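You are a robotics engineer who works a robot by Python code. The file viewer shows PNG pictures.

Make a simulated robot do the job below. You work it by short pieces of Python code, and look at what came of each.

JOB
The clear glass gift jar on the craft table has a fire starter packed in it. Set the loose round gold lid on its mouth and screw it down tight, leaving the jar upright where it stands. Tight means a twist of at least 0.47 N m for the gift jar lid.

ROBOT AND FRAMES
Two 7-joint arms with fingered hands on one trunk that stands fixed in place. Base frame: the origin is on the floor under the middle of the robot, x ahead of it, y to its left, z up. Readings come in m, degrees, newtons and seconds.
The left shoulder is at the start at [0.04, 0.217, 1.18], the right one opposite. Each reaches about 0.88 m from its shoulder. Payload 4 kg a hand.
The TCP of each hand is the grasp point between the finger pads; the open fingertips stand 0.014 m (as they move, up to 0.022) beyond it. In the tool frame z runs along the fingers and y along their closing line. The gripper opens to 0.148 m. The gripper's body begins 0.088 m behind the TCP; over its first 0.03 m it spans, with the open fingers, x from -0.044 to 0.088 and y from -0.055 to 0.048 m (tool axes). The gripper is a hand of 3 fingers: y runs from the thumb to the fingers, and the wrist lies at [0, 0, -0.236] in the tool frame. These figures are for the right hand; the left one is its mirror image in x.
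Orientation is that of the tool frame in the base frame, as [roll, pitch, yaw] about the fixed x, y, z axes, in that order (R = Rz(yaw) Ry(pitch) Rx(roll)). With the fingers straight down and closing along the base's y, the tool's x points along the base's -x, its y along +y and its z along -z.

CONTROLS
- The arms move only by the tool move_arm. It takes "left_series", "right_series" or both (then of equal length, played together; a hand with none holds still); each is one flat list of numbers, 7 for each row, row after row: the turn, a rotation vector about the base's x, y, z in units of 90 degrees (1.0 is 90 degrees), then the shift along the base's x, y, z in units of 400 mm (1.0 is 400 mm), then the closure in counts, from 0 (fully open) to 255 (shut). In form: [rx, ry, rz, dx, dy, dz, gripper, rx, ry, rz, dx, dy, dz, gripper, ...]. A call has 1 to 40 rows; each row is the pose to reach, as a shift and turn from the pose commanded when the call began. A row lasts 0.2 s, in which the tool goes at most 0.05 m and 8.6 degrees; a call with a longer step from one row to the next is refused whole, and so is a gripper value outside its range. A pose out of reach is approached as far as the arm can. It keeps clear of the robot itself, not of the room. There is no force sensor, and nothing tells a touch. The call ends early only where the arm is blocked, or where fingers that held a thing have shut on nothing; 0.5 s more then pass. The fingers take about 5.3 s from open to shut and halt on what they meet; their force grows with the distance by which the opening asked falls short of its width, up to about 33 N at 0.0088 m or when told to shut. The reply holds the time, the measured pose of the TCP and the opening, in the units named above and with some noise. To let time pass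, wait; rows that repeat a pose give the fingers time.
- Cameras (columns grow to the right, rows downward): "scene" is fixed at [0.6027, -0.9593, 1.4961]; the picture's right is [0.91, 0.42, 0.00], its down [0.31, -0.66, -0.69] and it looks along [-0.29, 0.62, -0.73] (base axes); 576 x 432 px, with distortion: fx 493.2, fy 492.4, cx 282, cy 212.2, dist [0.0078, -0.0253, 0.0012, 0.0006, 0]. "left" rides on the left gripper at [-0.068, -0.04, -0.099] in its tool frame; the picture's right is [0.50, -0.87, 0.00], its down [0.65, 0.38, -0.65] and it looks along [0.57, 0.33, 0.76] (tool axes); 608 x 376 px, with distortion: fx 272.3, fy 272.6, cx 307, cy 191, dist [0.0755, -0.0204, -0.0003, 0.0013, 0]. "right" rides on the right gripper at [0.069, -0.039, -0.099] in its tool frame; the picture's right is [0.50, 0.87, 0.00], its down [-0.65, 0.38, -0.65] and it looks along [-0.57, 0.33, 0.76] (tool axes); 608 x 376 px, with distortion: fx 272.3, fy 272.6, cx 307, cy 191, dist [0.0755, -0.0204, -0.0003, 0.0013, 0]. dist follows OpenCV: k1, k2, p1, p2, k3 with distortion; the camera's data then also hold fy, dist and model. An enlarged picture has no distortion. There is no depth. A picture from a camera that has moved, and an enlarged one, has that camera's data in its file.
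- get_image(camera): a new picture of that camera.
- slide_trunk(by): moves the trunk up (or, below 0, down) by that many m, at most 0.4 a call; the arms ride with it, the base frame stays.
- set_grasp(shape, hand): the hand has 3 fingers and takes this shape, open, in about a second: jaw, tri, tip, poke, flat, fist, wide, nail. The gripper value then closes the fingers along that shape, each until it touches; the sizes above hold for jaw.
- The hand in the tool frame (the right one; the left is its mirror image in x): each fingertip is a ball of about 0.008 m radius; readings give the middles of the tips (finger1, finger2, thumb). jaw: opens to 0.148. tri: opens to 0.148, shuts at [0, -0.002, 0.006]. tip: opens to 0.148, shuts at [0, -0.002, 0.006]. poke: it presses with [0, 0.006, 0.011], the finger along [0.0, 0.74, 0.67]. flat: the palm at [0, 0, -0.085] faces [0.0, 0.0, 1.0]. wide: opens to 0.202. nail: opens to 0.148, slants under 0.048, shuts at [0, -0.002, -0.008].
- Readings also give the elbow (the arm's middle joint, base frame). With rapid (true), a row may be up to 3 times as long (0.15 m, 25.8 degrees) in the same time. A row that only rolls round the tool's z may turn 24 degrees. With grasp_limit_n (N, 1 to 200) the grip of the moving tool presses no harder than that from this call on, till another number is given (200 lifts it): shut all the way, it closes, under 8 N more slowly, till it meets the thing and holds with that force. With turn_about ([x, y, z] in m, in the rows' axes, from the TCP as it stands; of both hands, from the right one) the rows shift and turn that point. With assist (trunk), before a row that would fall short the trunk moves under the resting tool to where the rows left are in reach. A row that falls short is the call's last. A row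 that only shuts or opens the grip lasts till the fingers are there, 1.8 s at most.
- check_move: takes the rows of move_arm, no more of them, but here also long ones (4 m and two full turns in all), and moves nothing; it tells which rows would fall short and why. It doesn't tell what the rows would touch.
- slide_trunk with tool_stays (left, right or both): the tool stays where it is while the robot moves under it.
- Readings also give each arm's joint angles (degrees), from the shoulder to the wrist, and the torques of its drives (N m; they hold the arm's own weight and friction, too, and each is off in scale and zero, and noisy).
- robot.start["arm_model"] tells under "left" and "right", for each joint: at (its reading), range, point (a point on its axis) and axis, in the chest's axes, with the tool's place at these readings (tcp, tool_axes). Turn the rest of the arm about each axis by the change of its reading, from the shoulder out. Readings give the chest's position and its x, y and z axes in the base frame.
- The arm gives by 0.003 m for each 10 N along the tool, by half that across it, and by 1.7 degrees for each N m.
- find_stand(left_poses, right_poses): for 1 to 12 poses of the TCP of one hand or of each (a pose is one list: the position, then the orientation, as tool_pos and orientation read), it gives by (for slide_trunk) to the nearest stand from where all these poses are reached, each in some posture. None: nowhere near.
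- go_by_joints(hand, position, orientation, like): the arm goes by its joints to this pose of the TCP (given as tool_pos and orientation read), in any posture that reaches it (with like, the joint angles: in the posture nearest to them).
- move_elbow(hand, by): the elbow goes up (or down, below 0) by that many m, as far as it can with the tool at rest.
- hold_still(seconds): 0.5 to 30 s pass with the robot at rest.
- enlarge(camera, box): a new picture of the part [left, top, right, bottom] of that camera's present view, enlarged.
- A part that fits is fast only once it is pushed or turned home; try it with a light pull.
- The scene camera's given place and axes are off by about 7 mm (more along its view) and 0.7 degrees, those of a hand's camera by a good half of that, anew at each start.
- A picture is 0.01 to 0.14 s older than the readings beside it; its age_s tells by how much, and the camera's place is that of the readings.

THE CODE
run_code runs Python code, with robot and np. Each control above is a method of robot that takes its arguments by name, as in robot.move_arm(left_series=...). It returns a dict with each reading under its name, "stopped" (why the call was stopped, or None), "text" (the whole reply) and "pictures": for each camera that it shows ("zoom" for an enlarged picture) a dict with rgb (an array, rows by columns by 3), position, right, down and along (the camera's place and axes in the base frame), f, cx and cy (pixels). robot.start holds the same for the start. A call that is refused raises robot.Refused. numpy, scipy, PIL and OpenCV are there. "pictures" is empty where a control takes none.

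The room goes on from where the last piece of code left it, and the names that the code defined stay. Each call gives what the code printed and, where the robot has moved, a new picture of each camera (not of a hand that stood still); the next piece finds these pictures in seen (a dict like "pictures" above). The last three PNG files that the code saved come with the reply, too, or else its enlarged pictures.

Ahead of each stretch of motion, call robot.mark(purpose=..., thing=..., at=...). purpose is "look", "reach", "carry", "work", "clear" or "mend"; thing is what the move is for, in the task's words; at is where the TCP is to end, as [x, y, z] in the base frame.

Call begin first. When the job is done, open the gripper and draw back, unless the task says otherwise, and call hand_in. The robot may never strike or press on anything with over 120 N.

Request:
begin()

```text
The code runs in /workdir/runs/start0.
clock: 0.0
left_tool_pos: [0.4458, -0.0819, 1.0387]
left_orientation: [180.0, -0.1, -179.8]
left_grip_width: 0.1479
left_shape: jaw
left_fingertips: [[-0.0705, 0.0411, 0.0057], [0.071, 0.0411, 0.0064], [0.0001, -0.0821, 0.0062]]
left_joint angles: [103.8, 1.5, -90.1, 88.2, -112.1, 110.3, -38.8]
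left_joint torques: [15.12, 2.1, 8.03, -0.49, -0.38, 0.28, 0.24]
left_elbow: [0.3975, 0.1981, 1.265]
right_tool_pos: [0.1659, -0.5883, 1.0066]
right_orientation: [179.9, 0.0, -180.0]
right_grip_width: 0.1478
right_shape: jaw
right_fingertips: [[0.0714, 0.0415, 0.0056], [-0.0711, 0.0405, 0.006], [0.0005, -0.0822, 0.006]]
right_joint angles: [91.6, 24.8, 77.9, 117.2, 40.4, 123.9, -95.9]
right_joint torques: [8.68, -1.32, -9.08, -1.3, 0.15, -0.09, 0.01]
right_elbow: [0.3598, -0.3958, 1.1936]
trunk travel left (down, up): [-0.351, 0.155]
chest position: [0.0046, -0.0027, 1.1793]
chest axes: [[1.0, 0.0, -0.0042], [0.0, 1.0, 0.0021], [0.0042, -0.0021, 1.0]]
at 0 s; pictures: scene, right, left
```

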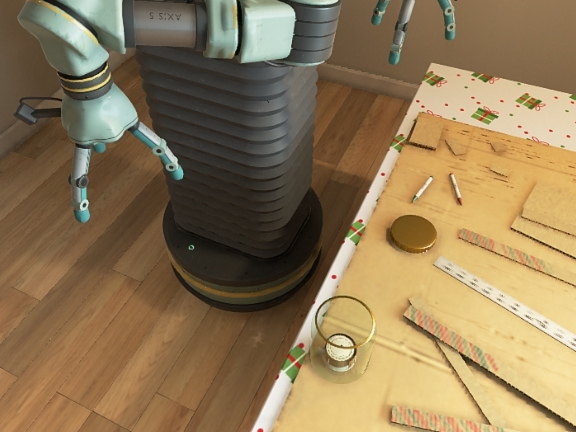

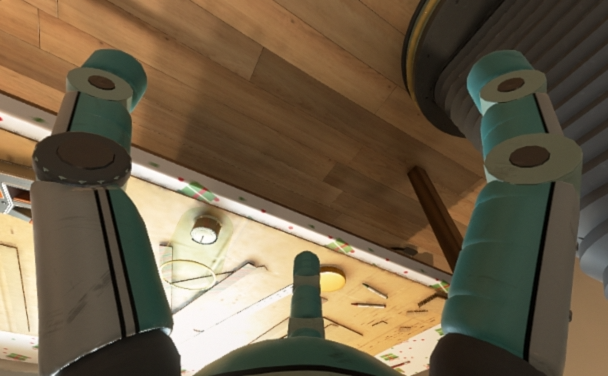

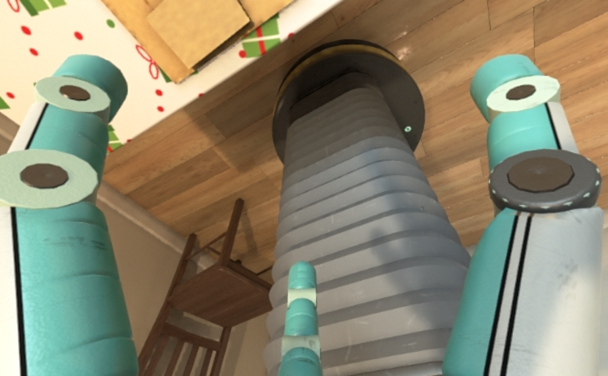

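```python
import json
from PIL import Image
print(robot.start.keys())
print(robot.start['arm_model'])
for k,p in robot.start['pictures'].items():
    print(k,{a:b for a,b in p.items() if a!='rgb'})
z1=robot.enlarge(camera='scene',box=[295,285,395,395])
z2=robot.enlarge(camera='scene',box=[365,195,461,267])
z3=robot.enlarge(camera='right',box=[140,190,260,310])
for z in (z1,z2,z3):
    p=z['pictures']['zoom'];print({a:b for a,b in p.items() if a!='rgb'},p['rgb'].shape)
```

```text
dict_keys(['stopped', 'text', 'clock', 'left_tool_pos', 'left_orientation', 'left_grip_width', 'left_shape', 'left_fingertips', 'left_joint angles', 'left_joint torques', 'left_elbow', 'right_tool_pos', 'right_orientation', 'right_grip_width', 'right_shape', 'right_fingertips', 'right_joint angles', 'right_joint torques', 'right_elbow', 'trunk travel left (down, up)', 'chest position', 'chest axes', 'pictures', 'arm_model'])
{'left': {'at': [103.76, 1.54, -90.11, 88.19, -112.08, 110.3, -38.82], 'range': [[-66.0, 170.0], [-23.0, 147.0], [-147.0, 147.0], [2.0, 144.0], [-164.0, 164.0], [-164.0, 164.0], [-172.0, 172.0]], 'point': [[0.035, 0.1489, 0.0007], [0.035, 0.2191, 0.0005], [0.1413, 0.2221, 0.027], [0.3901, 0.199, 0.089], [0.4243, 0.1121, 0.0976], [0.4351, -0.0765, 0.1003], [0.4354, -0.0767, 0.0453]], 'axis': [[0.0, -1.0, 0.0021], [-0.242, 0.0021, 0.9703], [-0.9699, -0.0274, -0.2418], [0.2419, -0.0002, -0.9703], [-0.0572, 0.9983, -0.0144], [0.6699, 0.5467, 0.5024], [-0.0066, 0.0041, 1.0]], 'slides': [False, False, False, False, False, False, False], 'tcp': [0.4366, -0.0775, -0.1354], 'tool_axes': [[-1.0, -0.0027, -0.0066], [-0.0027, 1.0, -0.0041], [0.0066, -0.0041, -1.0]]}, 'right': {'at': [91.55, 24.83, 77.85, 117.21, 40.42, 123.87, -95.89], 'range': [[-66.0, 170.0], [-23.0, 147.0], [-147.0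, 147.0], [2.0, 144.0], [-164.0, 164.0], [-164.0, 164.0], [-172.0, 172.0]], 'point': [[0.035, -0.1439, 0.0013], [0.035, -0.2141, 0.0014], [0.1344, -0.2601, 0.0046], [0.3538, -0.3941, 0.0181], [0.3025, -0.4705, 0.0362], [0.1541, -0.5832, 0.0672], [0.1545, -0.5834, 0.0122]], 'axis': [[0.0, -1.0, 0.0021], [0.0313, -0.0021, -0.9995], [0.9071, -0.4199, 0.0293], [-0.0577, -0.193, -0.9795], [-0.7856, -0.5967, 0.1639], [-0.0851, -0.863, -0.498], [0.0074, -0.0033, -1.0]], 'slides': [False, False, False, False, False, False, False], 'tcp': [0.1558, -0.584, -0.1685], 'tool_axes': [[-1.0, -0.0001, -0.0074], [-0.0001, 1.0, -0.0033], [0.0074, -0.0033, -1.0]]}}
scene {'position': array([ 0.6027, -0.9593,  1.4961]), 'right': array([0.9054, 0.4246, 0.    ]), 'down': array([ 0.3086, -0.6581, -0.6868]), 'along': array([-0.2916,  0.6218, -0.7269]), 'f': 493.2, 'cx': 282.0, 'cy': 212.2, 'fy': 492.4, 'dist': array([ 0.0078, -0.0253,  0.0012,  0.0006,  0.    ]), 'model': 'radial', 'age_s': 0.034}
right {'position': array([ 0.0958, -0.6268,  1.1057]), 'right': array([-0.5009,  0.8656,  0.0017]), 'down': array([0.6552, 0.378 , 0.6541]), 'along': array([ 0.5655,  0.3287, -0.7565]), 'f': 272.3, 'cx': 307.0, 'cy': 191.0, 'fy': 272.6, 'dist': array([ 0.0755, -0.0204, -0.0003,  0.0013,  0.    ]), 'model': 'radial', 'age_s': 0.04}
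left {'position': array([ 0.5148, -0.1216,  1.1384]), 'right': array([-0.4979, -0.8672,  0.0023]), 'down': array([-0.6543,  0.3773,  0.6554]), 'along': array([-0.5692,  0.3249, -0.7552]), 'f': 272.3, 'cx': 307.0, 'cy': 191.0, 'fy': 272.6, 'dist': array([ 0.0755, -0.0204, -0.0003,  0.0013,  0.    ]), 'model': 'radial', 'age_s': 0.022}
{'position': array([ 0.6027, -0.9593,  1.4961]), 'right': array([0.9054, 0.4246, 0.    ]), 'down': array([ 0.3086, -0.6581, -0.6868]), 'along': array([-0.2916,  0.6218, -0.7269]), 'f': 1953.4, 'cx': 38.8, 'cy': -288.5, 'age_s': 0.034} (435, 576, 3)
{'position': array([ 0.6027, -0.9593,  1.4961]), 'right': array([0.9054, 0.4246, 0.    ]), 'down': array([ 0.3086, -0.6581, -0.6868]), 'along': array([-0.2916,  0.6218, -0.7269]), 'f': 2961.4, 'cx': -497.8, 'cy': 104.7, 'age_s': 0.034} (435, 576, 3)
{'position': array([ 0.0958, -0.6268,  1.1057]), 'right': array([-0.5009,  0.8656,  0.0017]), 'down': array([0.6552, 0.378 , 0.6541]), 'along': array([ 0.5655,  0.3287, -0.7565]), 'f': 869.8, 'cx': 638.9, 'cy': 3.2, 'age_s': 0.04} (378, 608, 3)
at 0 s; pictures: 002_zoom.png, 003_zoom.png, 004_zoom.png
```

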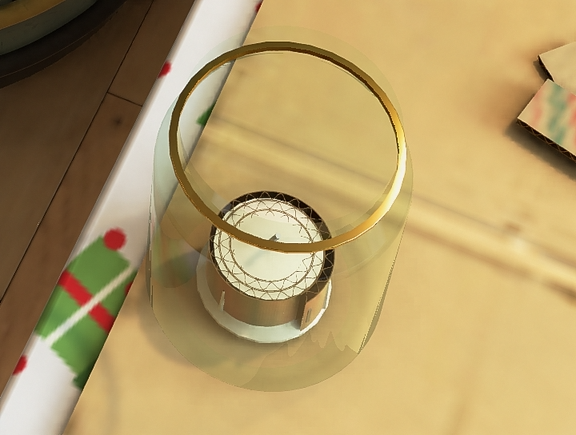

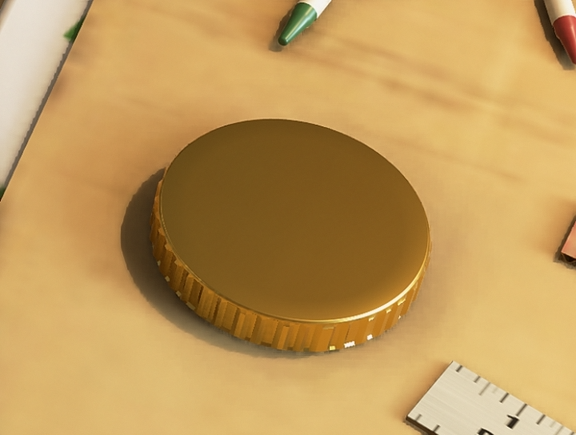

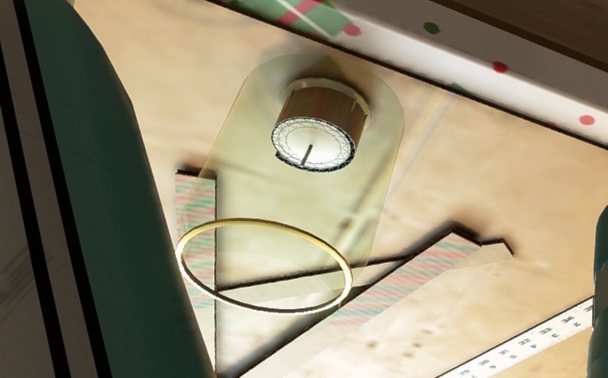

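```python
import cv2
from scipy.optimize import least_squares
from scipy.spatial.transform import Rotation as Rot
Z1,Z2,Z3=[z['pictures']['zoom'] for z in (z1,z2,z3)]
def ray(p,u,v):
    if 'dist' in p:
        K=np.array([[p['f'],0,p['cx']],[0,p['fy'],p['cy']],[0,0,1]])
        x,y=cv2.undistortPoints(np.array([[[u,v]]],float),K,np.array(p['dist']))[0,0]
    else: x,y=(u-p['cx'])/p['f'],(v-p['cy'])/p['f']
    d=x*p['right']+y*p['down']+p['along'];return np.array(p['position']),d/np.linalg.norm(d)
def proj(p,P):
    P=np.atleast_2d(P)-p['position']
    c=np.stack([P@p['right'],P@p['down'],P@p['along']],1)
    if 'dist' in p:
        K=np.array([[p['f'],0,p['cx']],[0,p['fy'],p['cy']],[0,0,1]])
        return cv2.projectPoints(c,np.zeros(3),np.zeros(3),K,np.array(p['dist']))[0][:,0]
    return np.stack([c[:,0]/c[:,2]*p['f']+p['cx'],c[:,1]/c[:,2]*p['f']+p['cy']],1)
def tri(*rs):
    A=np.zeros((3,3));b=np.zeros(3)
    for o,d in rs:
        M=np.eye(3)-np.outer(d,d);A+=M;b+=M@o
    P=np.linalg.solve(A,b)
    return P,[np.linalg.norm(np.cross(P-o,d)) for o,d in rs]
def onz(p,u,v,z):
    o,d=ray(p,u,v);return o+d*(z-o[2])/d[2]
print('rim',tri(ray(Z1,288,147),ray(Z3,265,265)))
print('candle top',tri(ray(Z1,272,246),ray(Z3,313,144)))
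z4=robot.enlarge(camera='right',box=[295,245,405,325]);Z4=z4['pictures']['zoom']
z5=robot.enlarge(camera='scene',box=[385,150,505,270]);Z5=z5['pictures']['zoom']
z6=robot.enlarge(camera='left',box=[130,0,310,110]);Z6=z6['pictures']['zoom']
```

```text
rim (array([ 0.5244751 , -0.58913021,  0.86507225]), [np.float64(0.008194165111298553), np.float64(0.008194165111298335)])
candle top (array([ 0.52399694, -0.58687029,  0.78663118]), [np.float64(0.008630564875285275), np.float64(0.008630564875285313)])
at 0 s; pictures: 005_zoom.png, 006_zoom.png, 007_zoom.png
```

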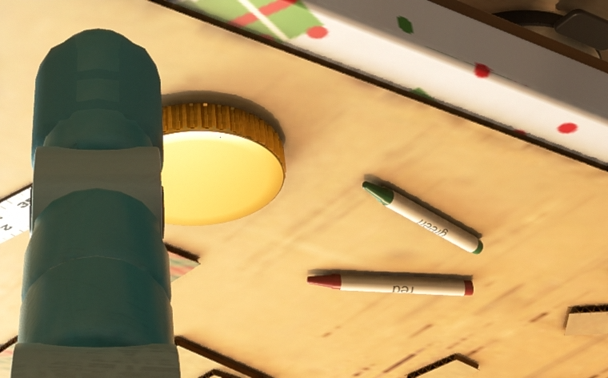

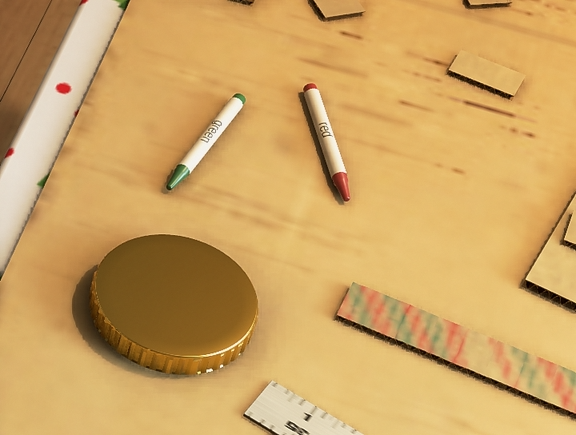

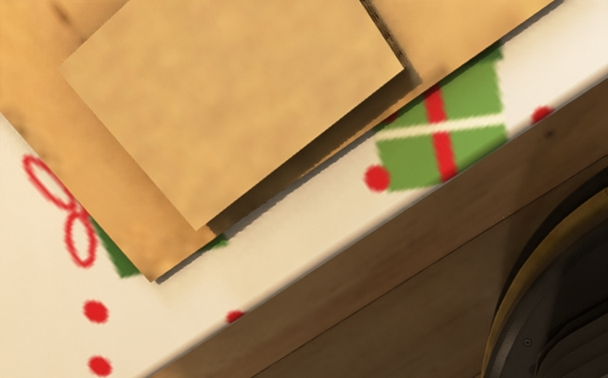

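```python
z7=robot.enlarge(camera='scene',box=[380,90,480,170]);Z7=z7['pictures']['zoom']
z8=robot.enlarge(camera='scene',box=[240,180,576,432]);Z8=z8['pictures']['zoom']
z9=robot.enlarge(camera='right',box=[0,80,300,376]);Z9=z9['pictures']['zoom']
```

```text
at 0 s; pictures: 008_zoom.png, 009_zoom.png, 010_zoom.png
```

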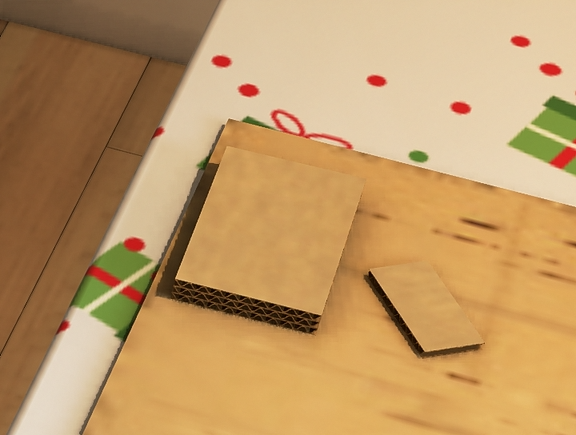

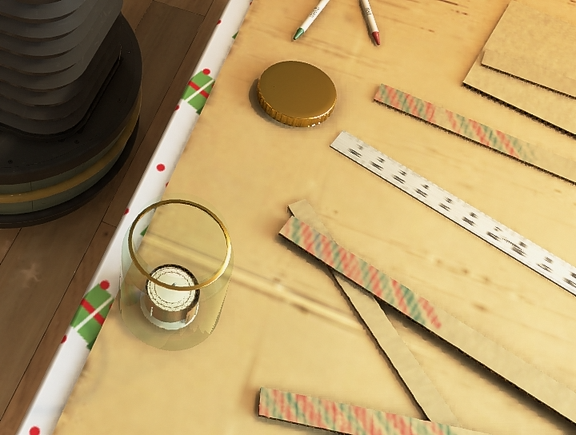

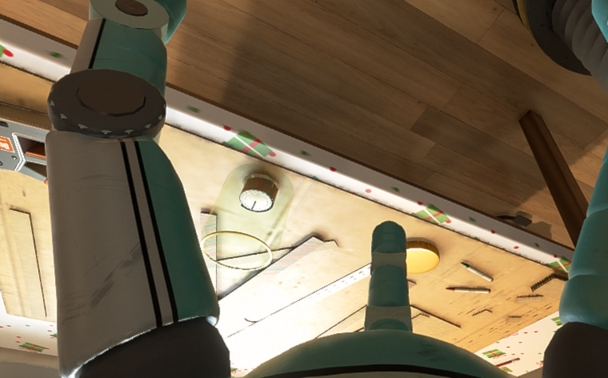

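```python
za=robot.enlarge(camera='scene',box=[55,125,195,230]);ZA=za['pictures']['zoom']
zb=robot.enlarge(camera='scene',box=[362,0,462,75]);ZB=zb['pictures']['zoom']
def RR(o): return Rot.from_euler('xyz',o,degrees=True).as_matrix()
S=robot.start
for h,Z,n in(('right',ZA,'a'),('left',ZB,'b')):
    T=np.array(S[h+'_tool_pos'])+np.array(S[h+'_fingertips'])@RR(S[h+'_orientation']).T
    uv=proj(Z,T);print(T,uv)
    im=Z['rgb'].copy()
    for P,(u,v) in zip(T,uv):
        r=0.008*Z['f']/((P-Z['position'])@Z['along'])
        cv2.circle(im,(int(round(u)),int(round(v))),int(round(r)),(255,0,0),1)
    Image.fromarray(im).resize((1152,870),Image.LANCZOS).save(n+'.png')
```

```text
[[ 0.0945     -0.54679029  1.00107244]
 [ 0.237      -0.54778959  1.00067069]
 [ 0.1654     -0.6704894   1.00045654]] [[177.99574035 126.48642053]
 [494.85064213 238.86208754]
 [103.47883761 407.33660103]]
[[ 0.51614605 -0.04055419  1.03287696]
 [ 0.3746459  -0.04104813  1.03242393]
 [ 0.44597576 -0.16399989  1.03250018]] [[487.79624088 273.15568936]
 [ 73.7540716  188.15344902]
 [173.08753181 405.99449966]]
at 0 s; pictures: a.png, b.png
```

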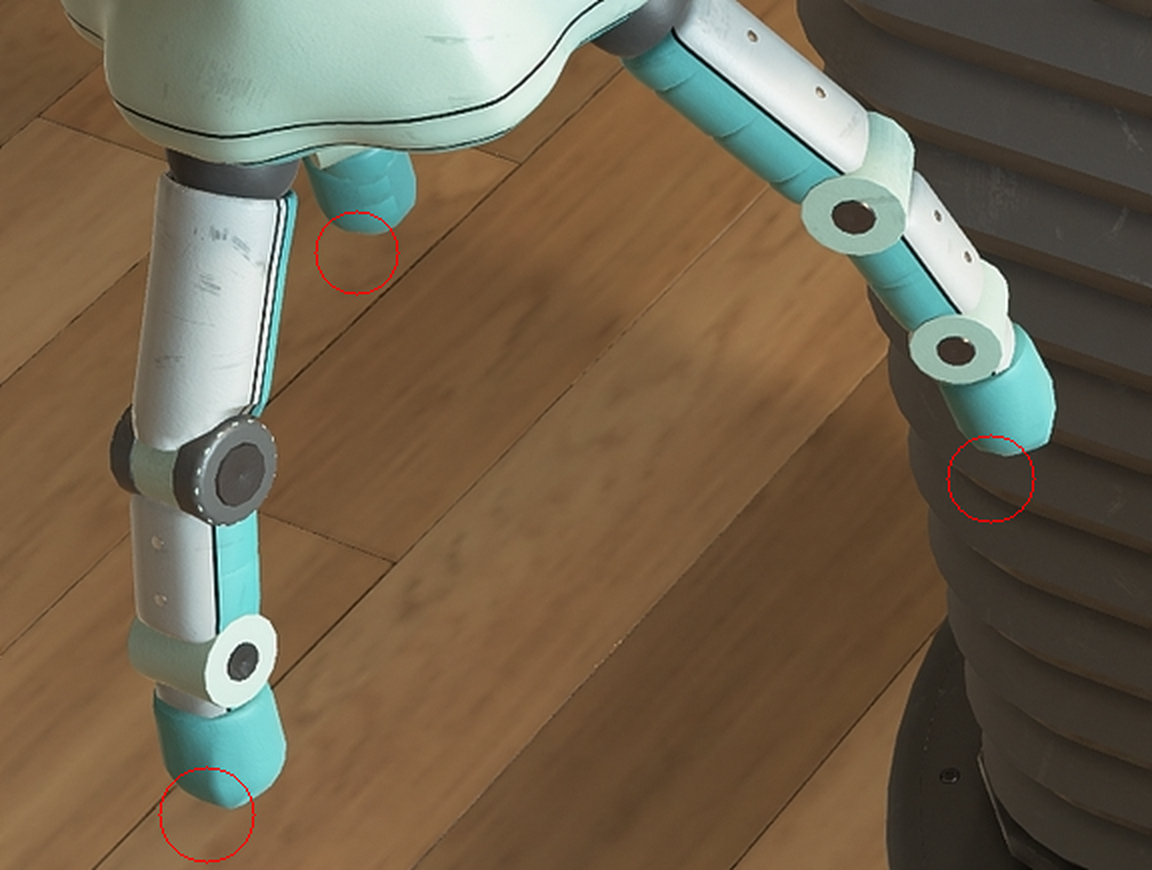

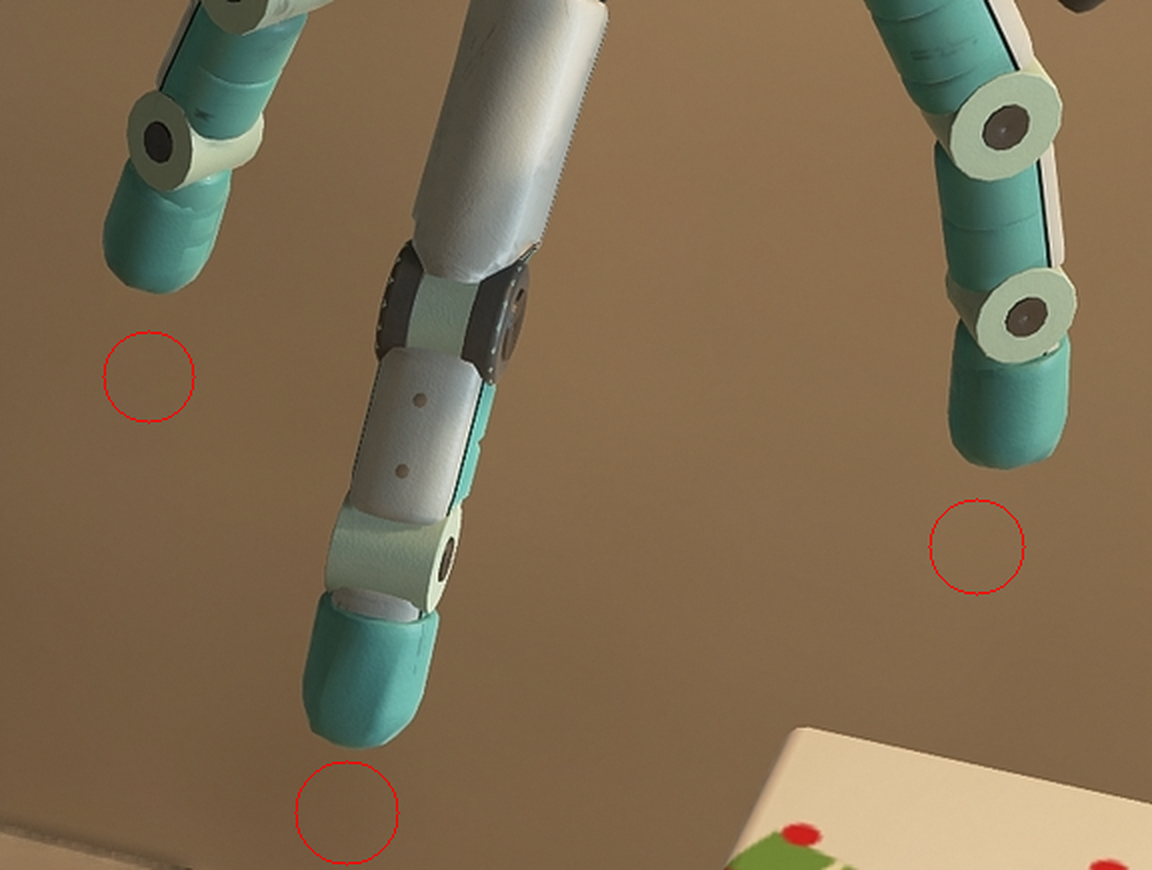

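```python
for h in('right','left'):
    Z=S['pictures'][h]
    T=np.array(S[h+'_tool_pos'])+np.array(S[h+'_fingertips'])@RR(S[h+'_orientation']).T
    uv=proj(Z,T);print(uv)
    im=cv2.resize(Z['rgb'],None,fx=2,fy=2,interpolation=cv2.INTER_CUBIC)
    for P,(u,v) in zip(T,uv):
        d=P-Z['position'];d/=np.linalg.norm(d);a=np.cross(d,[0,0,1]);a/=np.linalg.norm(a);b=np.cross(d,a)
        t=np.linspace(0,2*np.pi,40)
        c=proj(Z,P+0.008*(np.outer(np.cos(t),a)+np.outer(np.sin(t),b)))
        cv2.polylines(im,[np.round(c*2+.5).astype(np.int32)],True,(255,0,0),1)
    Image.fromarray(im).save(h+'.png')
```

```text
[[495.60452089  85.34296273]
 [303.31243103 270.44886018]
 [110.39968953  83.44218157]]
[[116.3369858   85.037786  ]
 [306.5636134  268.59107755]
 [497.43729684  82.34819562]]
at 0 s; pictures: right.png, left.png
```

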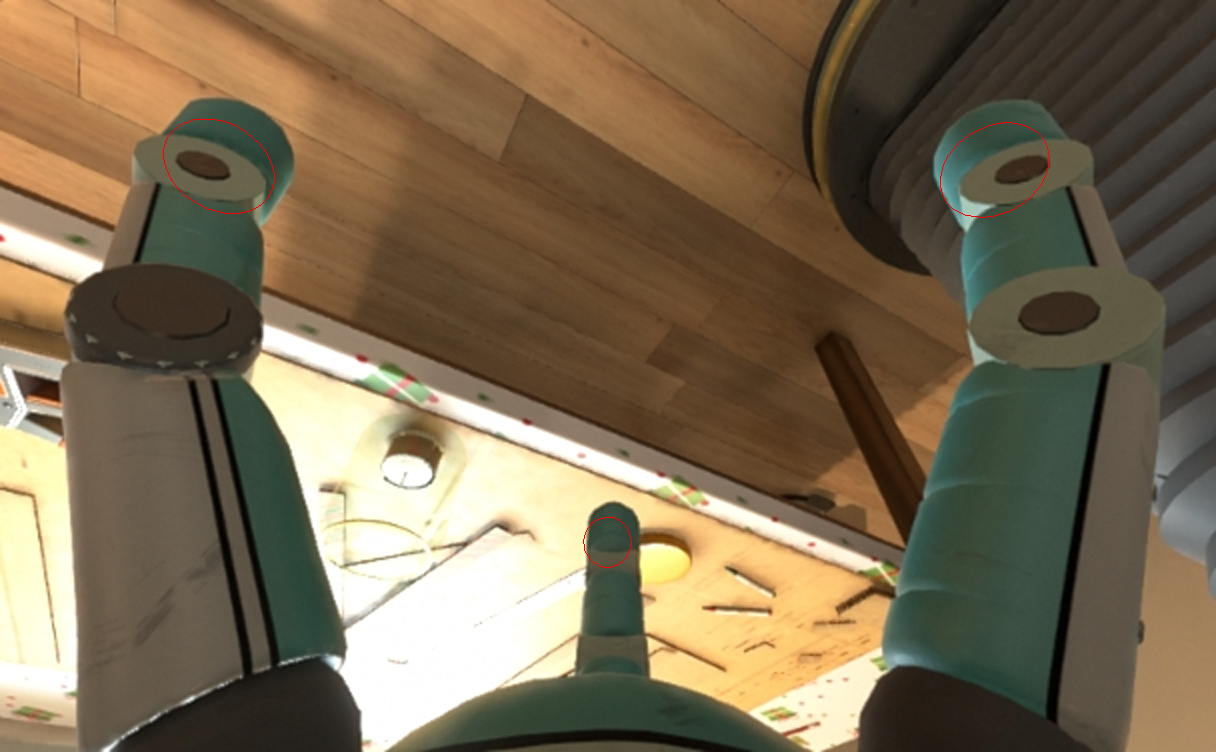

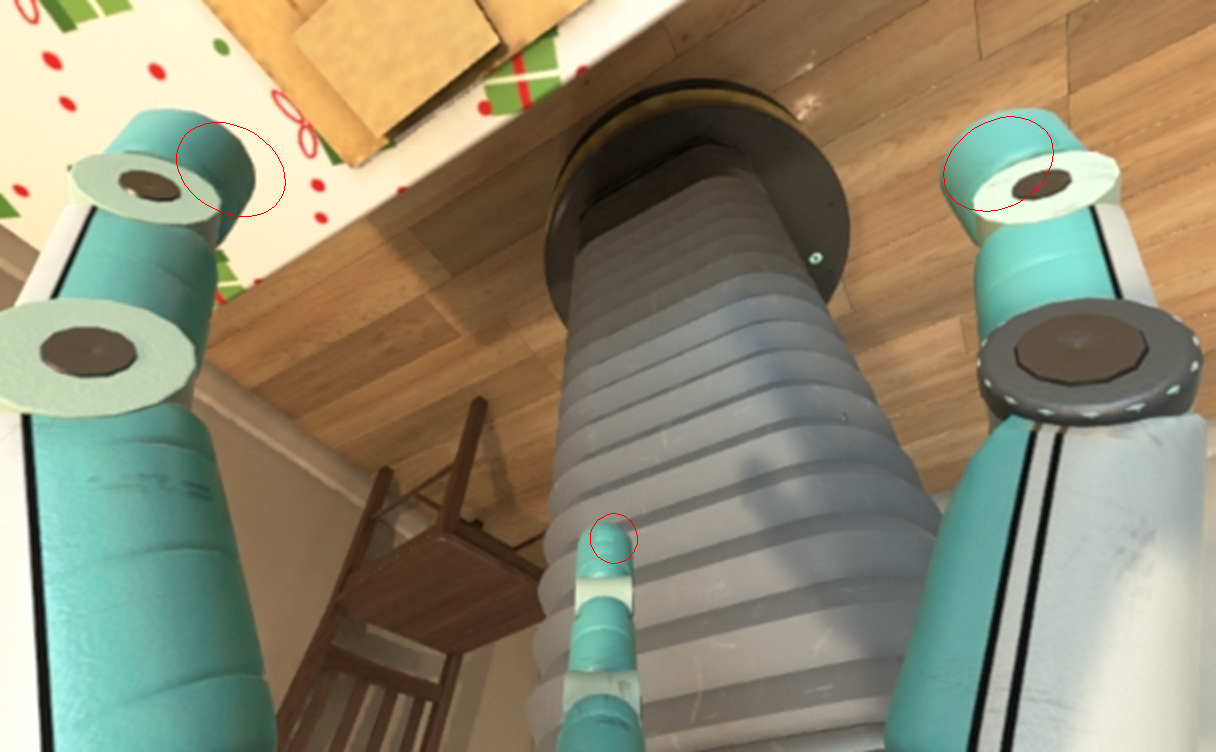

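```python
def corr(p,e):
    q=dict(p);A=np.stack([p['right'],p['down'],p['along']],1)
    U,_,Vt=np.linalg.svd(A);A=U@Vt
    q['position']=np.array(p['position'])+A@e[:3]
    B=A@Rot.from_rotvec(e[3:6]).as_matrix()
    q['right'],q['down'],q['along']=B.T
    return q
def tips(r,h): return np.array(r[h+'_tool_pos'])+np.array(r[h+'_fingertips'])@RR(r[h+'_orientation']).T
TR,TL=tips(S,'right'),tips(S,'left')
PR,PL=S['pictures']['right'],S['pictures']['left']
known=[('scene',ZA,TR[0],(182,93.5),5),('scene',ZA,TR[1],(502,204),5),('scene',ZA,TR[2],(112,378),5),
('scene',ZB,TL[0],(503.5,209),5),('scene',ZB,TL[1],(79.5,121.5),5),('scene',ZB,TL[2],(182,346),5),
('right',PR,TR[0],(498.5,78),4),('right',PR,TR[1],(306,265),2),('right',PR,TR[2],(114.5,77.5),4),
('left',PL,TL[0],(91.5,85),4),('left',PL,TL[1],(303,275),2),('left',PL,TL[2],(505,84),4)]
obs={'gtip':[('scene',Z5,(168,189)),('right',Z4,(363,184))],'gend':[('scene',Z5,(242,96)),('right',Z4,(481,249))],
'rtip':[('scene',Z5,(347,199)),('right',Z4,(308,279))],'rend':[('scene',Z5,(309,86)),('right',Z4,(472,288))],
't_dot1':[('scene',Z1,(115,240)),('right',Z3,(352,30))],'t_dot3':[('scene',Z8,(161,167)),('right',Z3,(587,120))],
't_dot4':[('scene',Z8,(206,71)),('right',Z4,(316,32))],'t_dot5':[('scene',Z5,(63,88)),('right',Z4,(567,128))],
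'b_corner':[('scene',Z7,(229,119)),('left',Z6,(153,281))],'c1':[('scene',Z7,(226,146)),('left',Z6,(196,231))],
'c2':[('scene',Z7,(176,279)),('left',Z6,(404,68))],'c3':[('scene',Z7,(364,179)),('left',Z6,(62,68))],
't_dot6':[('scene',Z7,(134,244)),('left',Z6,(377,178))],'t_dot7':[('scene',Z7,(248,90)),('left',Z6,(96,312))],'t_dot8':[('scene',Z7,(221,61)),('left',Z6,(100,366))],
'rim':[('scene',Z1,(288,144)),('right',Z3,(265,267))],'candle':[('scene',Z1,(272,246)),('right',Z3,(313,144))]}
def BA():
    names=list(obs);ci={'scene':0,'right':1,'left':2}
    P0=[tri(*[ray(p,*uv) for c,p,uv in obs[n]])[0] for n in names]
    x0=np.r_[np.zeros(18),0.75,np.ravel(P0)]
    sg=np.r_[.005,.005,.009,[np.radians(.6)]*3,([.003]*3+[np.radians(.35)]*3)*2]
    def f(x):
        E=x[:18].reshape(3,6);r=list(x[:18]/sg)
        for c,p,P,uv,s in known: r+=list((proj(corr(p,E[ci[c]]),P)[0]-uv)/s)
        for n,P in zip(names,x[19:].reshape(-1,3)):
            for c,p,uv in obs[n]: r+=list((proj(corr(p,E[ci[c]]),P)[0]-uv)/np.hypot(1.2,0 if c=='scene' else p['f']*0.0015))
            if n.startswith('t_'): r.append((P[2]-x[18])/0.0005)
        return np.array(r)
    s=least_squares(f,x0,x_scale=0.01)
    E={c:s.x[6*i:6*i+6] for c,i in ci.items()}
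    sd=np.sqrt(np.diag(np.linalg.inv(s.jac.T@s.jac)))
    print('chi2',2*s.cost,len(s.fun)-len(x0),'table',s.x[18],sd[18])
    for c in E: print(c,np.round(E[c][:3]*1000,1),np.round(np.degrees(E[c][3:]),2))
    PP=dict(zip(names,s.x[19:].reshape(-1,3)))
    for n,d in zip(names,sd[19:].reshape(-1,3)): print(n,np.round(PP[n],4),np.round(d*1000,1))
    return E,PP
np.set_printoptions(suppress=True,precision=4)
E,PP=BA()
def circ_fit(views,z=None,x0=(0.52,-0.58,0.86,0.04)):
    def f(x):
        r=[]
        for c,p,pts in views:
            q=corr(p,E[c])
            for u,v in pts:
                P=onz(q,u,v,x[2] if z is None else z);r.append(np.hypot(*(P[:2]-x[:2]))-x[3])
        return np.array(r)*1000
    s=least_squares(f,x0);return s.x,np.round(s.fun,1)
print(circ_fit([('scene',Z1,[(169,140),(285,41),(406,152),(292,253),(205,64),(370,75),(205,220),(375,222)]),('right',Z3,[(176,252),(240,218),(354,281),(292,314)])]))
lidpts=[(160,200),(275,119),(431,240),(325,321),(200,137),(380,158),(200,275),(400,300)]
for z in(.76,.77,.78): print(z,circ_fit([('scene',Z2,lidpts)],z=z,x0=(.52,-.3,z,.04)))
print(circ_fit([('scene',Z2,lidpts),('right',Z4,[(165,133),(200,130),(250,141),(284,175),(265,206),(225,221),(180,224)])],x0=(.52,-.3,.77,.04)))
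```

```text
chi2 19.425951088198726 47 table 0.750478014354258 0.0020097173504155063
scene [-2.  -0.3  2. ] [-1.06 -0.09  0.4 ]
right [-1.2  2.7 -0.9] [-0.06  0.02 -0.22]
left [ 2.6 -2.5  6.1] [-0.09 -0.03 -0.1 ]
gtip [ 0.5442 -0.2158  0.7584] [1.3 2.5 2.7]
gend [ 0.5643 -0.122   0.758 ] [1.3 3.1 2.9]
rtip [ 0.6379 -0.1808  0.7577] [1.4 3.  3. ]
rend [ 0.5987 -0.0982  0.759 ] [1.4 3.3 3. ]
t_dot1 [ 0.4639 -0.6005  0.7504] [1.5 1.1 2. ]
t_dot3 [ 0.464  -0.4507  0.7505] [1.5 1.5 2.1]
t_dot4 [ 0.4639 -0.302   0.7505] [1.5 1.9 2.1]
t_dot5 [ 0.4641 -0.1519  0.7505] [1.2 2.2 2.1]
b_corner [0.4799 0.0979 0.7556] [1.4 2.9 2.6]
c1 [0.4856 0.0643 0.7648] [1.3 2.5 2.3]
c2 [ 0.4894 -0.0352  0.7646] [1.2 1.7 1.7]
c3 [0.5466 0.0639 0.7662] [1.3 2.4 2.2]
t_dot6 [ 0.4646 -0.0013  0.7504] [1.3 2.  2. ]
t_dot7 [0.4818 0.1308 0.7505] [1.4 2.7 2.1]
t_dot8 [0.4646 0.1481 0.7505] [1.5 2.8 2.1]
rim [ 0.5268 -0.5947  0.8646] [1.5 1.2 1.9]
candle [ 0.5272 -0.5934  0.784 ] [1.6 1.2 2.2]
(array([ 0.5263, -0.5945,  0.8656,  0.0431]), array([-0.4, -0.3, -0.3,  0.5, -0.1,  0.2,  1. , -0.5, -0.7, -0.2,  0.3,
        0.4]))
0.76 (array([ 0.5687, -0.2918,  0.76  ,  0.0427]), array([ 0.4,  0.3,  0.4, -0.2,  0.4, -1.3, -0.9,  0.8]))
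0.77 (array([ 0.5691, -0.3008,  0.7416,  0.0421]), array([ 0.4,  0.3,  0.4, -0.2,  0.4, -1.2, -0.9,  0.8]))
0.78 (array([ 0.5695, -0.3099,  0.779 ,  0.0415]), array([ 0.4,  0.3,  0.4, -0.2,  0.4, -1.2, -0.9,  0.8]))
(array([ 0.569 , -0.2995,  0.7685,  0.0422]), array([ 0.4,  0.3,  0.4, -0.3,  0.4, -1.2, -1. ,  0.8,  0.8,  0.2, -1.2,
        0.3,  0.8, -0.2, -0.3]))
at 0 s; pictures: none, as the robot has not moved
```

```python
def overlay(c,p,circles,name,s=2):
    q=corr(p,E[c]);im=cv2.resize(p['rgb'],None,fx=s,fy=s,interpolation=cv2.INTER_CUBIC)
    t=np.linspace(0,2*np.pi,90)
    for x,y,z,r in circles:
        uv=proj(q,np.stack([x+r*np.cos(t),y+r*np.sin(t),z+0*t],1))
        for u,v in (uv+.5)*s-.5:
            if abs(u)<5000 and abs(v)<5000: cv2.circle(im,(int(round(u)),int(round(v))),1,(0,0,255),-1)
    Image.fromarray(im).save(name)
overlay('scene',Z1,[(.5263,-.5945,.8656,.0431),(.5263,-.5945,.754,.048),(.5263,-.5945,.85,.048)],'a.png')
overlay('scene',Z2,[(.569,-.2995,.7685,.0422),(.569,-.2995,.754,.044)],'b.png')
overlay('right',Z3,[(.5263,-.5945,.8656,.0431),(.5263,-.5945,.754,.048),(.5263,-.5945,.85,.048)],'c.png')
print(robot.find_stand(right_poses=[[.569,-.2995,.778,180,0,0],[.526,-.594,.90,180,0,0],[.526,-.594,.87,180,0,0]])['text'])
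# left hand from the side
d=np.array([.526-.04,-.594-.217,0]);d/=np.linalg.norm(d)
Rm=np.stack([np.cross(np.cross([0,0,1],d),d),np.cross([0,0,1],d),d],1)
print(robot.find_stand(left_poses=[[.526-.02*d[0],-.594-.02*d[1],.81,*Rot.from_matrix(Rm).as_euler('xyz',degrees=True)]])['text'])
g=robot.get_image(camera='right');print(g.keys(),g['text'])
```

```text
by: None
by: None
dict_keys(['stopped', 'text', 'taken', 'pictures']) taken
at 0 s; pictures: scene, a.png, b.png, c.png
```

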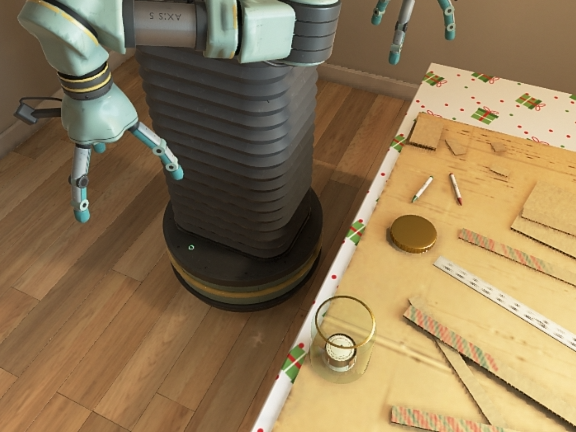

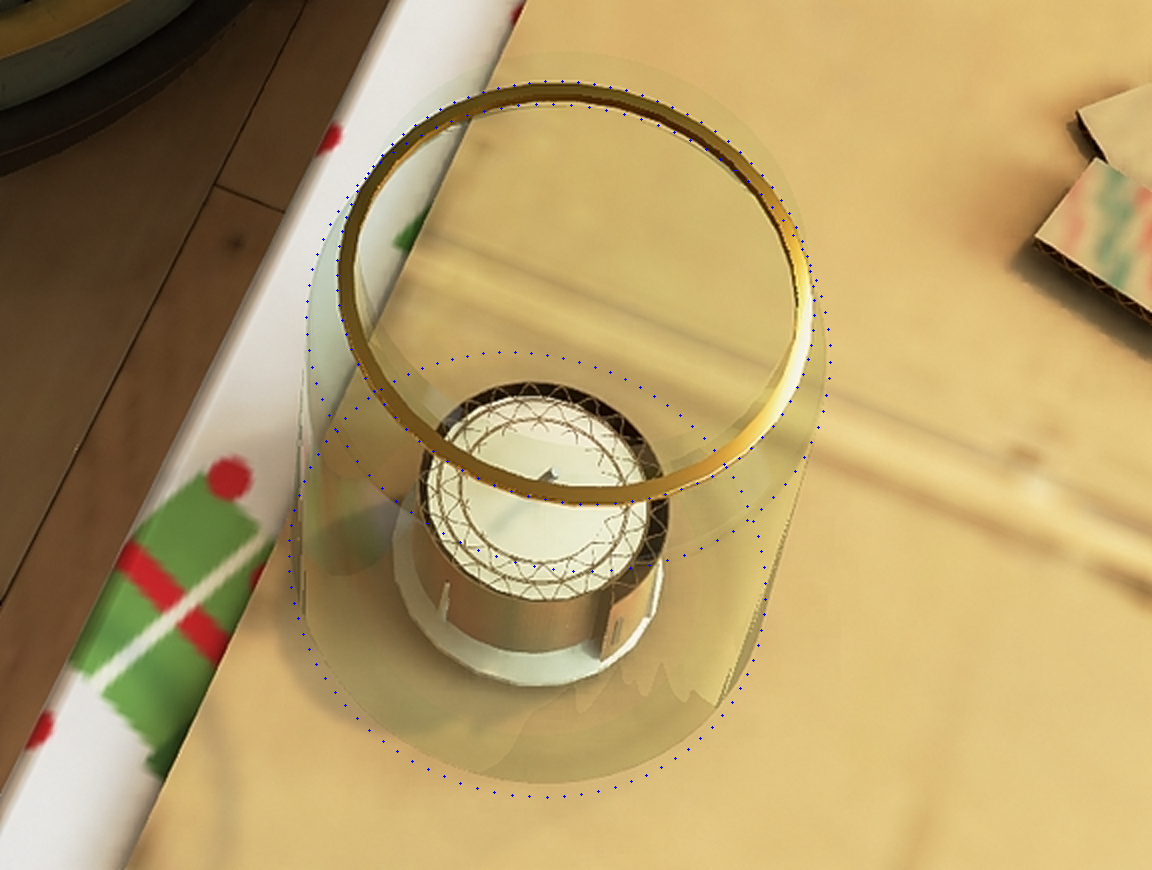

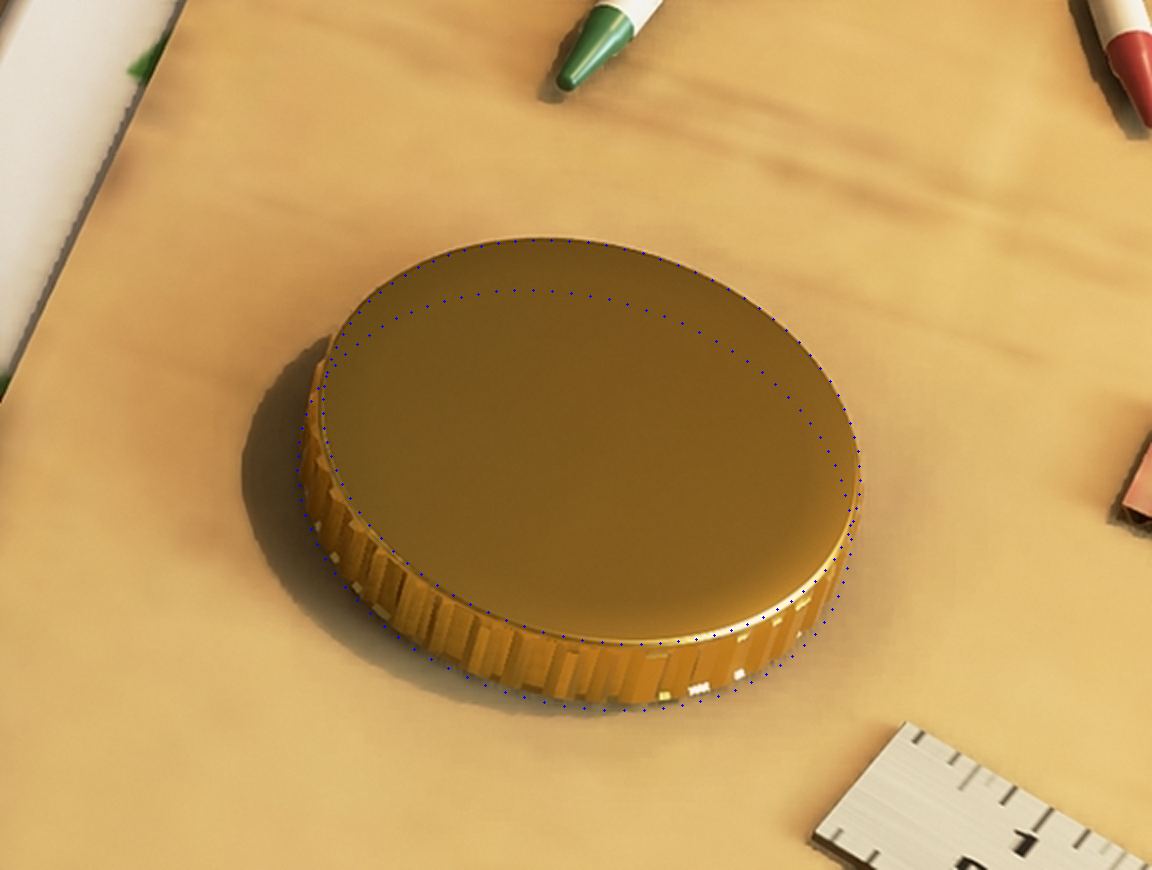

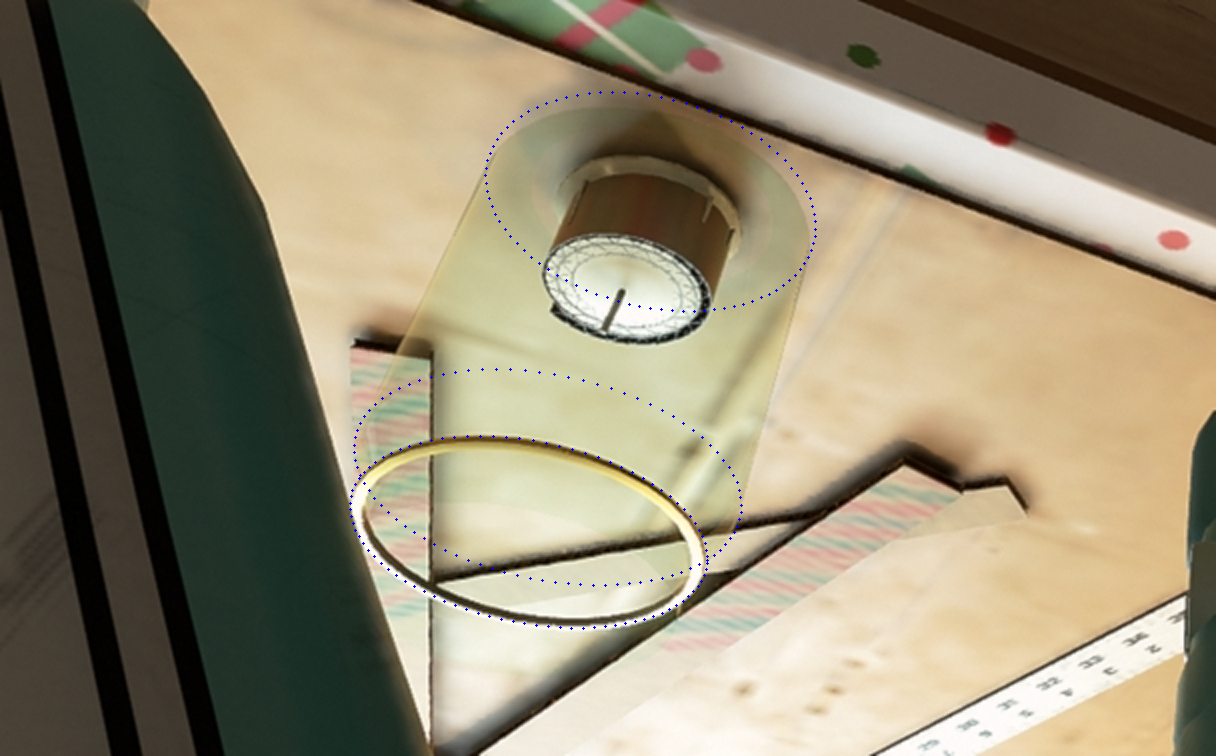

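```python
for p in ([.569,-.2995,.778],[.526,-.594,.92],[.526,-.594,.89]):
    for yaw in(0,90,180,-90):
        print(p,yaw,robot.find_stand(right_poses=[p+[180,0,yaw]])['text'])
AM=S['arm_model']
def fk(h,q,chest=None,full=False):
    m=AM[h];R=np.eye(3);t=np.zeros(3);pts=[];axs=[]
    for i in range(7):
        a=np.array(m['axis'][i]);a/=np.linalg.norm(a);p=np.array(m['point'][i])
        pts.append(R@p+t);axs.append(R@a)
        Ri=Rot.from_rotvec(a*np.radians(q[i]-m['at'][i])).as_matrix()
        t=t+R@(p-Ri@p);R=R@Ri
    r=chest or S
    C=np.array(r['chest axes']).T;c=np.array(r['chest position'])
    P=c+C@(R@np.array(m['tcp'])+t);Q=C@R@np.array(m['tool_axes']).T
    if full: return P,Q,c+np.array(pts)@C.T,np.array(axs)@C.T
    return P,Q
print(fk('right',S['right_joint angles'],full=True))
ims=[robot.enlarge(camera='scene',box=[298,280,394,352])['pictures']['zoom'] for i in range(4)]
ZN=dict(ims[0]);a=np.mean([i['rgb'] for i in ims],0);ZN['rgb']=a.astype(np.uint8)
g=(a[...,1]+1)/(a[...,0]+1);g=np.clip((g-.78)/.2,0,1)*255
ZN2=dict(ZN);ZN2['rgb']=np.repeat(g.astype(np.uint8)[...,None],3,2)
overlay('scene',ZN2,[(.5263,-.5945,.878,.040)],'a.png')
```

```text
[0.569, -0.2995, 0.778] 0 by: -0.1
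[0.569, -0.2995, 0.778] 90 by: -0.1
[0.569, -0.2995, 0.778] 180 by: -0.1
[0.569, -0.2995, 0.778] -90 by: -0.1
[0.526, -0.594, 0.92] 0 by: None
[0.526, -0.594, 0.92] 90 by: None
[0.526, -0.594, 0.92] 180 by: None
[0.526, -0.594, 0.92] -90 by: None
[0.526, -0.594, 0.89] 0 by: None
[0.526, -0.594, 0.89] 90 by: None
[0.526, -0.594, 0.89] 180 by: None
[0.526, -0.594, 0.89] -90 by: None
(array([ 0.1602, -0.5861,  1.0088]), array([[-1.    , -0.0007,  0.0046],
       [-0.0007,  1.    , -0.0002],
       [-0.0046, -0.0002, -1.    ]]), array([[ 0.0396, -0.1466,  1.1802],
       [ 0.0396, -0.2168,  1.1801],
       [ 0.139 , -0.2628,  1.1829],
       [ 0.3586, -0.3967,  1.1953],
       [ 0.3074, -0.4732,  1.2134],
       [ 0.1591, -0.5861,  1.2445],
       [ 0.1594, -0.5861,  1.1895]]), array([[ 0.    , -1.    ,  0.    ],
       [ 0.028 , -0.    , -0.9996],
       [ 0.9074, -0.4195,  0.0254],
       [-0.0605, -0.1902, -0.9799],
       [-0.7847, -0.5977,  0.1645],
       [-0.0861, -0.8615, -0.5005],
       [ 0.0046, -0.0002, -1.    ]]))
at 0 s; pictures: scene, a.png
```

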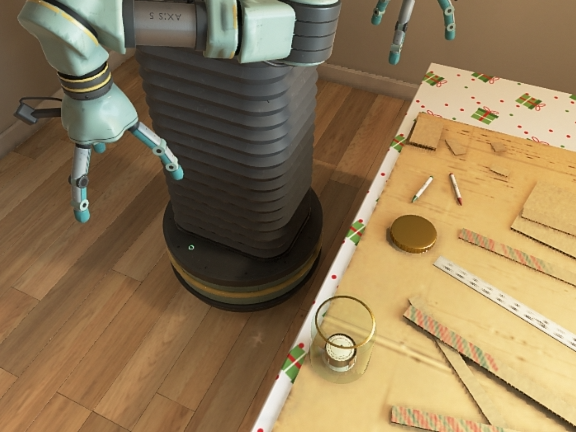

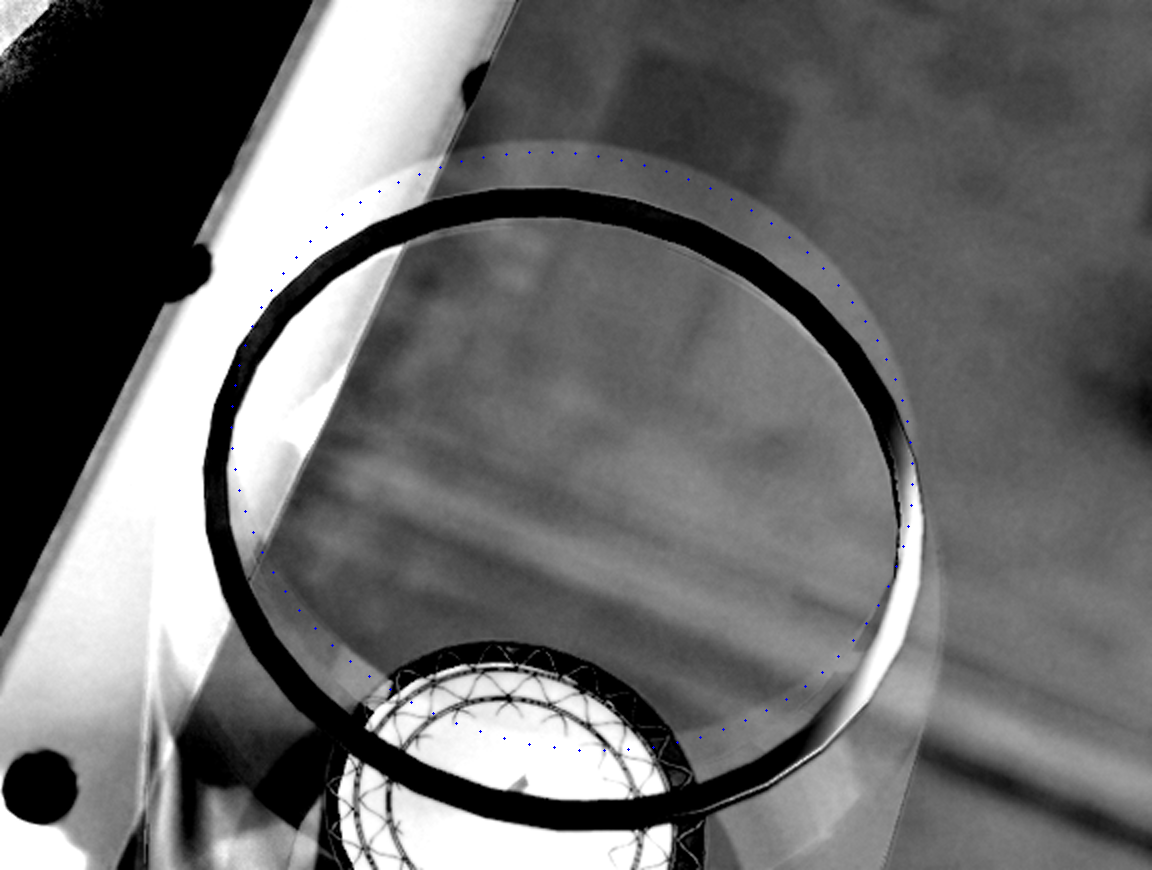

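```python
P0=np.array(S['right_tool_pos'])
def chk(wps,h='right',P=None):
    P=P0 if P is None else P
    rows=[]
    for p,yaw in wps: rows+=[0,0,yaw/90,*((np.array(p)-P)/.4),0]
    try: return robot.check_move(**{h+'_series':[float(v) for v in rows]})['text']
    except robot.Refused as e: return 'REF '+str(e)
print(chk([([.35,-.59,1.0],0),([.45,-.59,.97],0),([.49,-.594,.95],0),([.51,-.594,.94],0),([.526,-.594,.93],0),([.526,-.594,.89],0)]))
print(chk([([.35,-.5,1.0],0),([.5,-.38,.93],0),([.569,-.3,.85],0),([.569,-.3,.778],0)]))
print(chk([([.35,-.5,1.0],45),([.5,-.38,.93],90),([.569,-.3,.85],120),([.569,-.3,.778],120),([.569,-.3,.9],120),([.526,-.594,.93],160),([.526,-.594,.89],160)]))
```

```text
every row is in reach
right fingertips at the last pose, as now bent (base frame): [[0.452, -0.552, 0.885], [0.594, -0.552, 0.885], [0.523, -0.675, 0.885]]
right hand would fall short: row 3, 4 (row 3: the arm would meet the other arm; short by 0.04 m and 0.0 degrees; another posture of the arm reaches the last pose; with assist the robot looks for a place from which the rows are in reach)
right fingertips at the last pose, as now bent (base frame): [[0.495, -0.258, 0.773], [0.637, -0.258, 0.773], [0.566, -0.381, 0.773]]
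right hand would fall short: row 3, 4, 5 (row 3: the arm would meet the other arm; short by 0.033 m and 8.0 degrees; another posture of the arm reaches the last pose; with assist the robot looks for a place from which the rows are in reach)
right fingertips at the last pose, as now bent (base frame): [[0.576, -0.656, 0.885], [0.443, -0.607, 0.885], [0.551, -0.516, 0.885]]
at 0 s; pictures: scene
```

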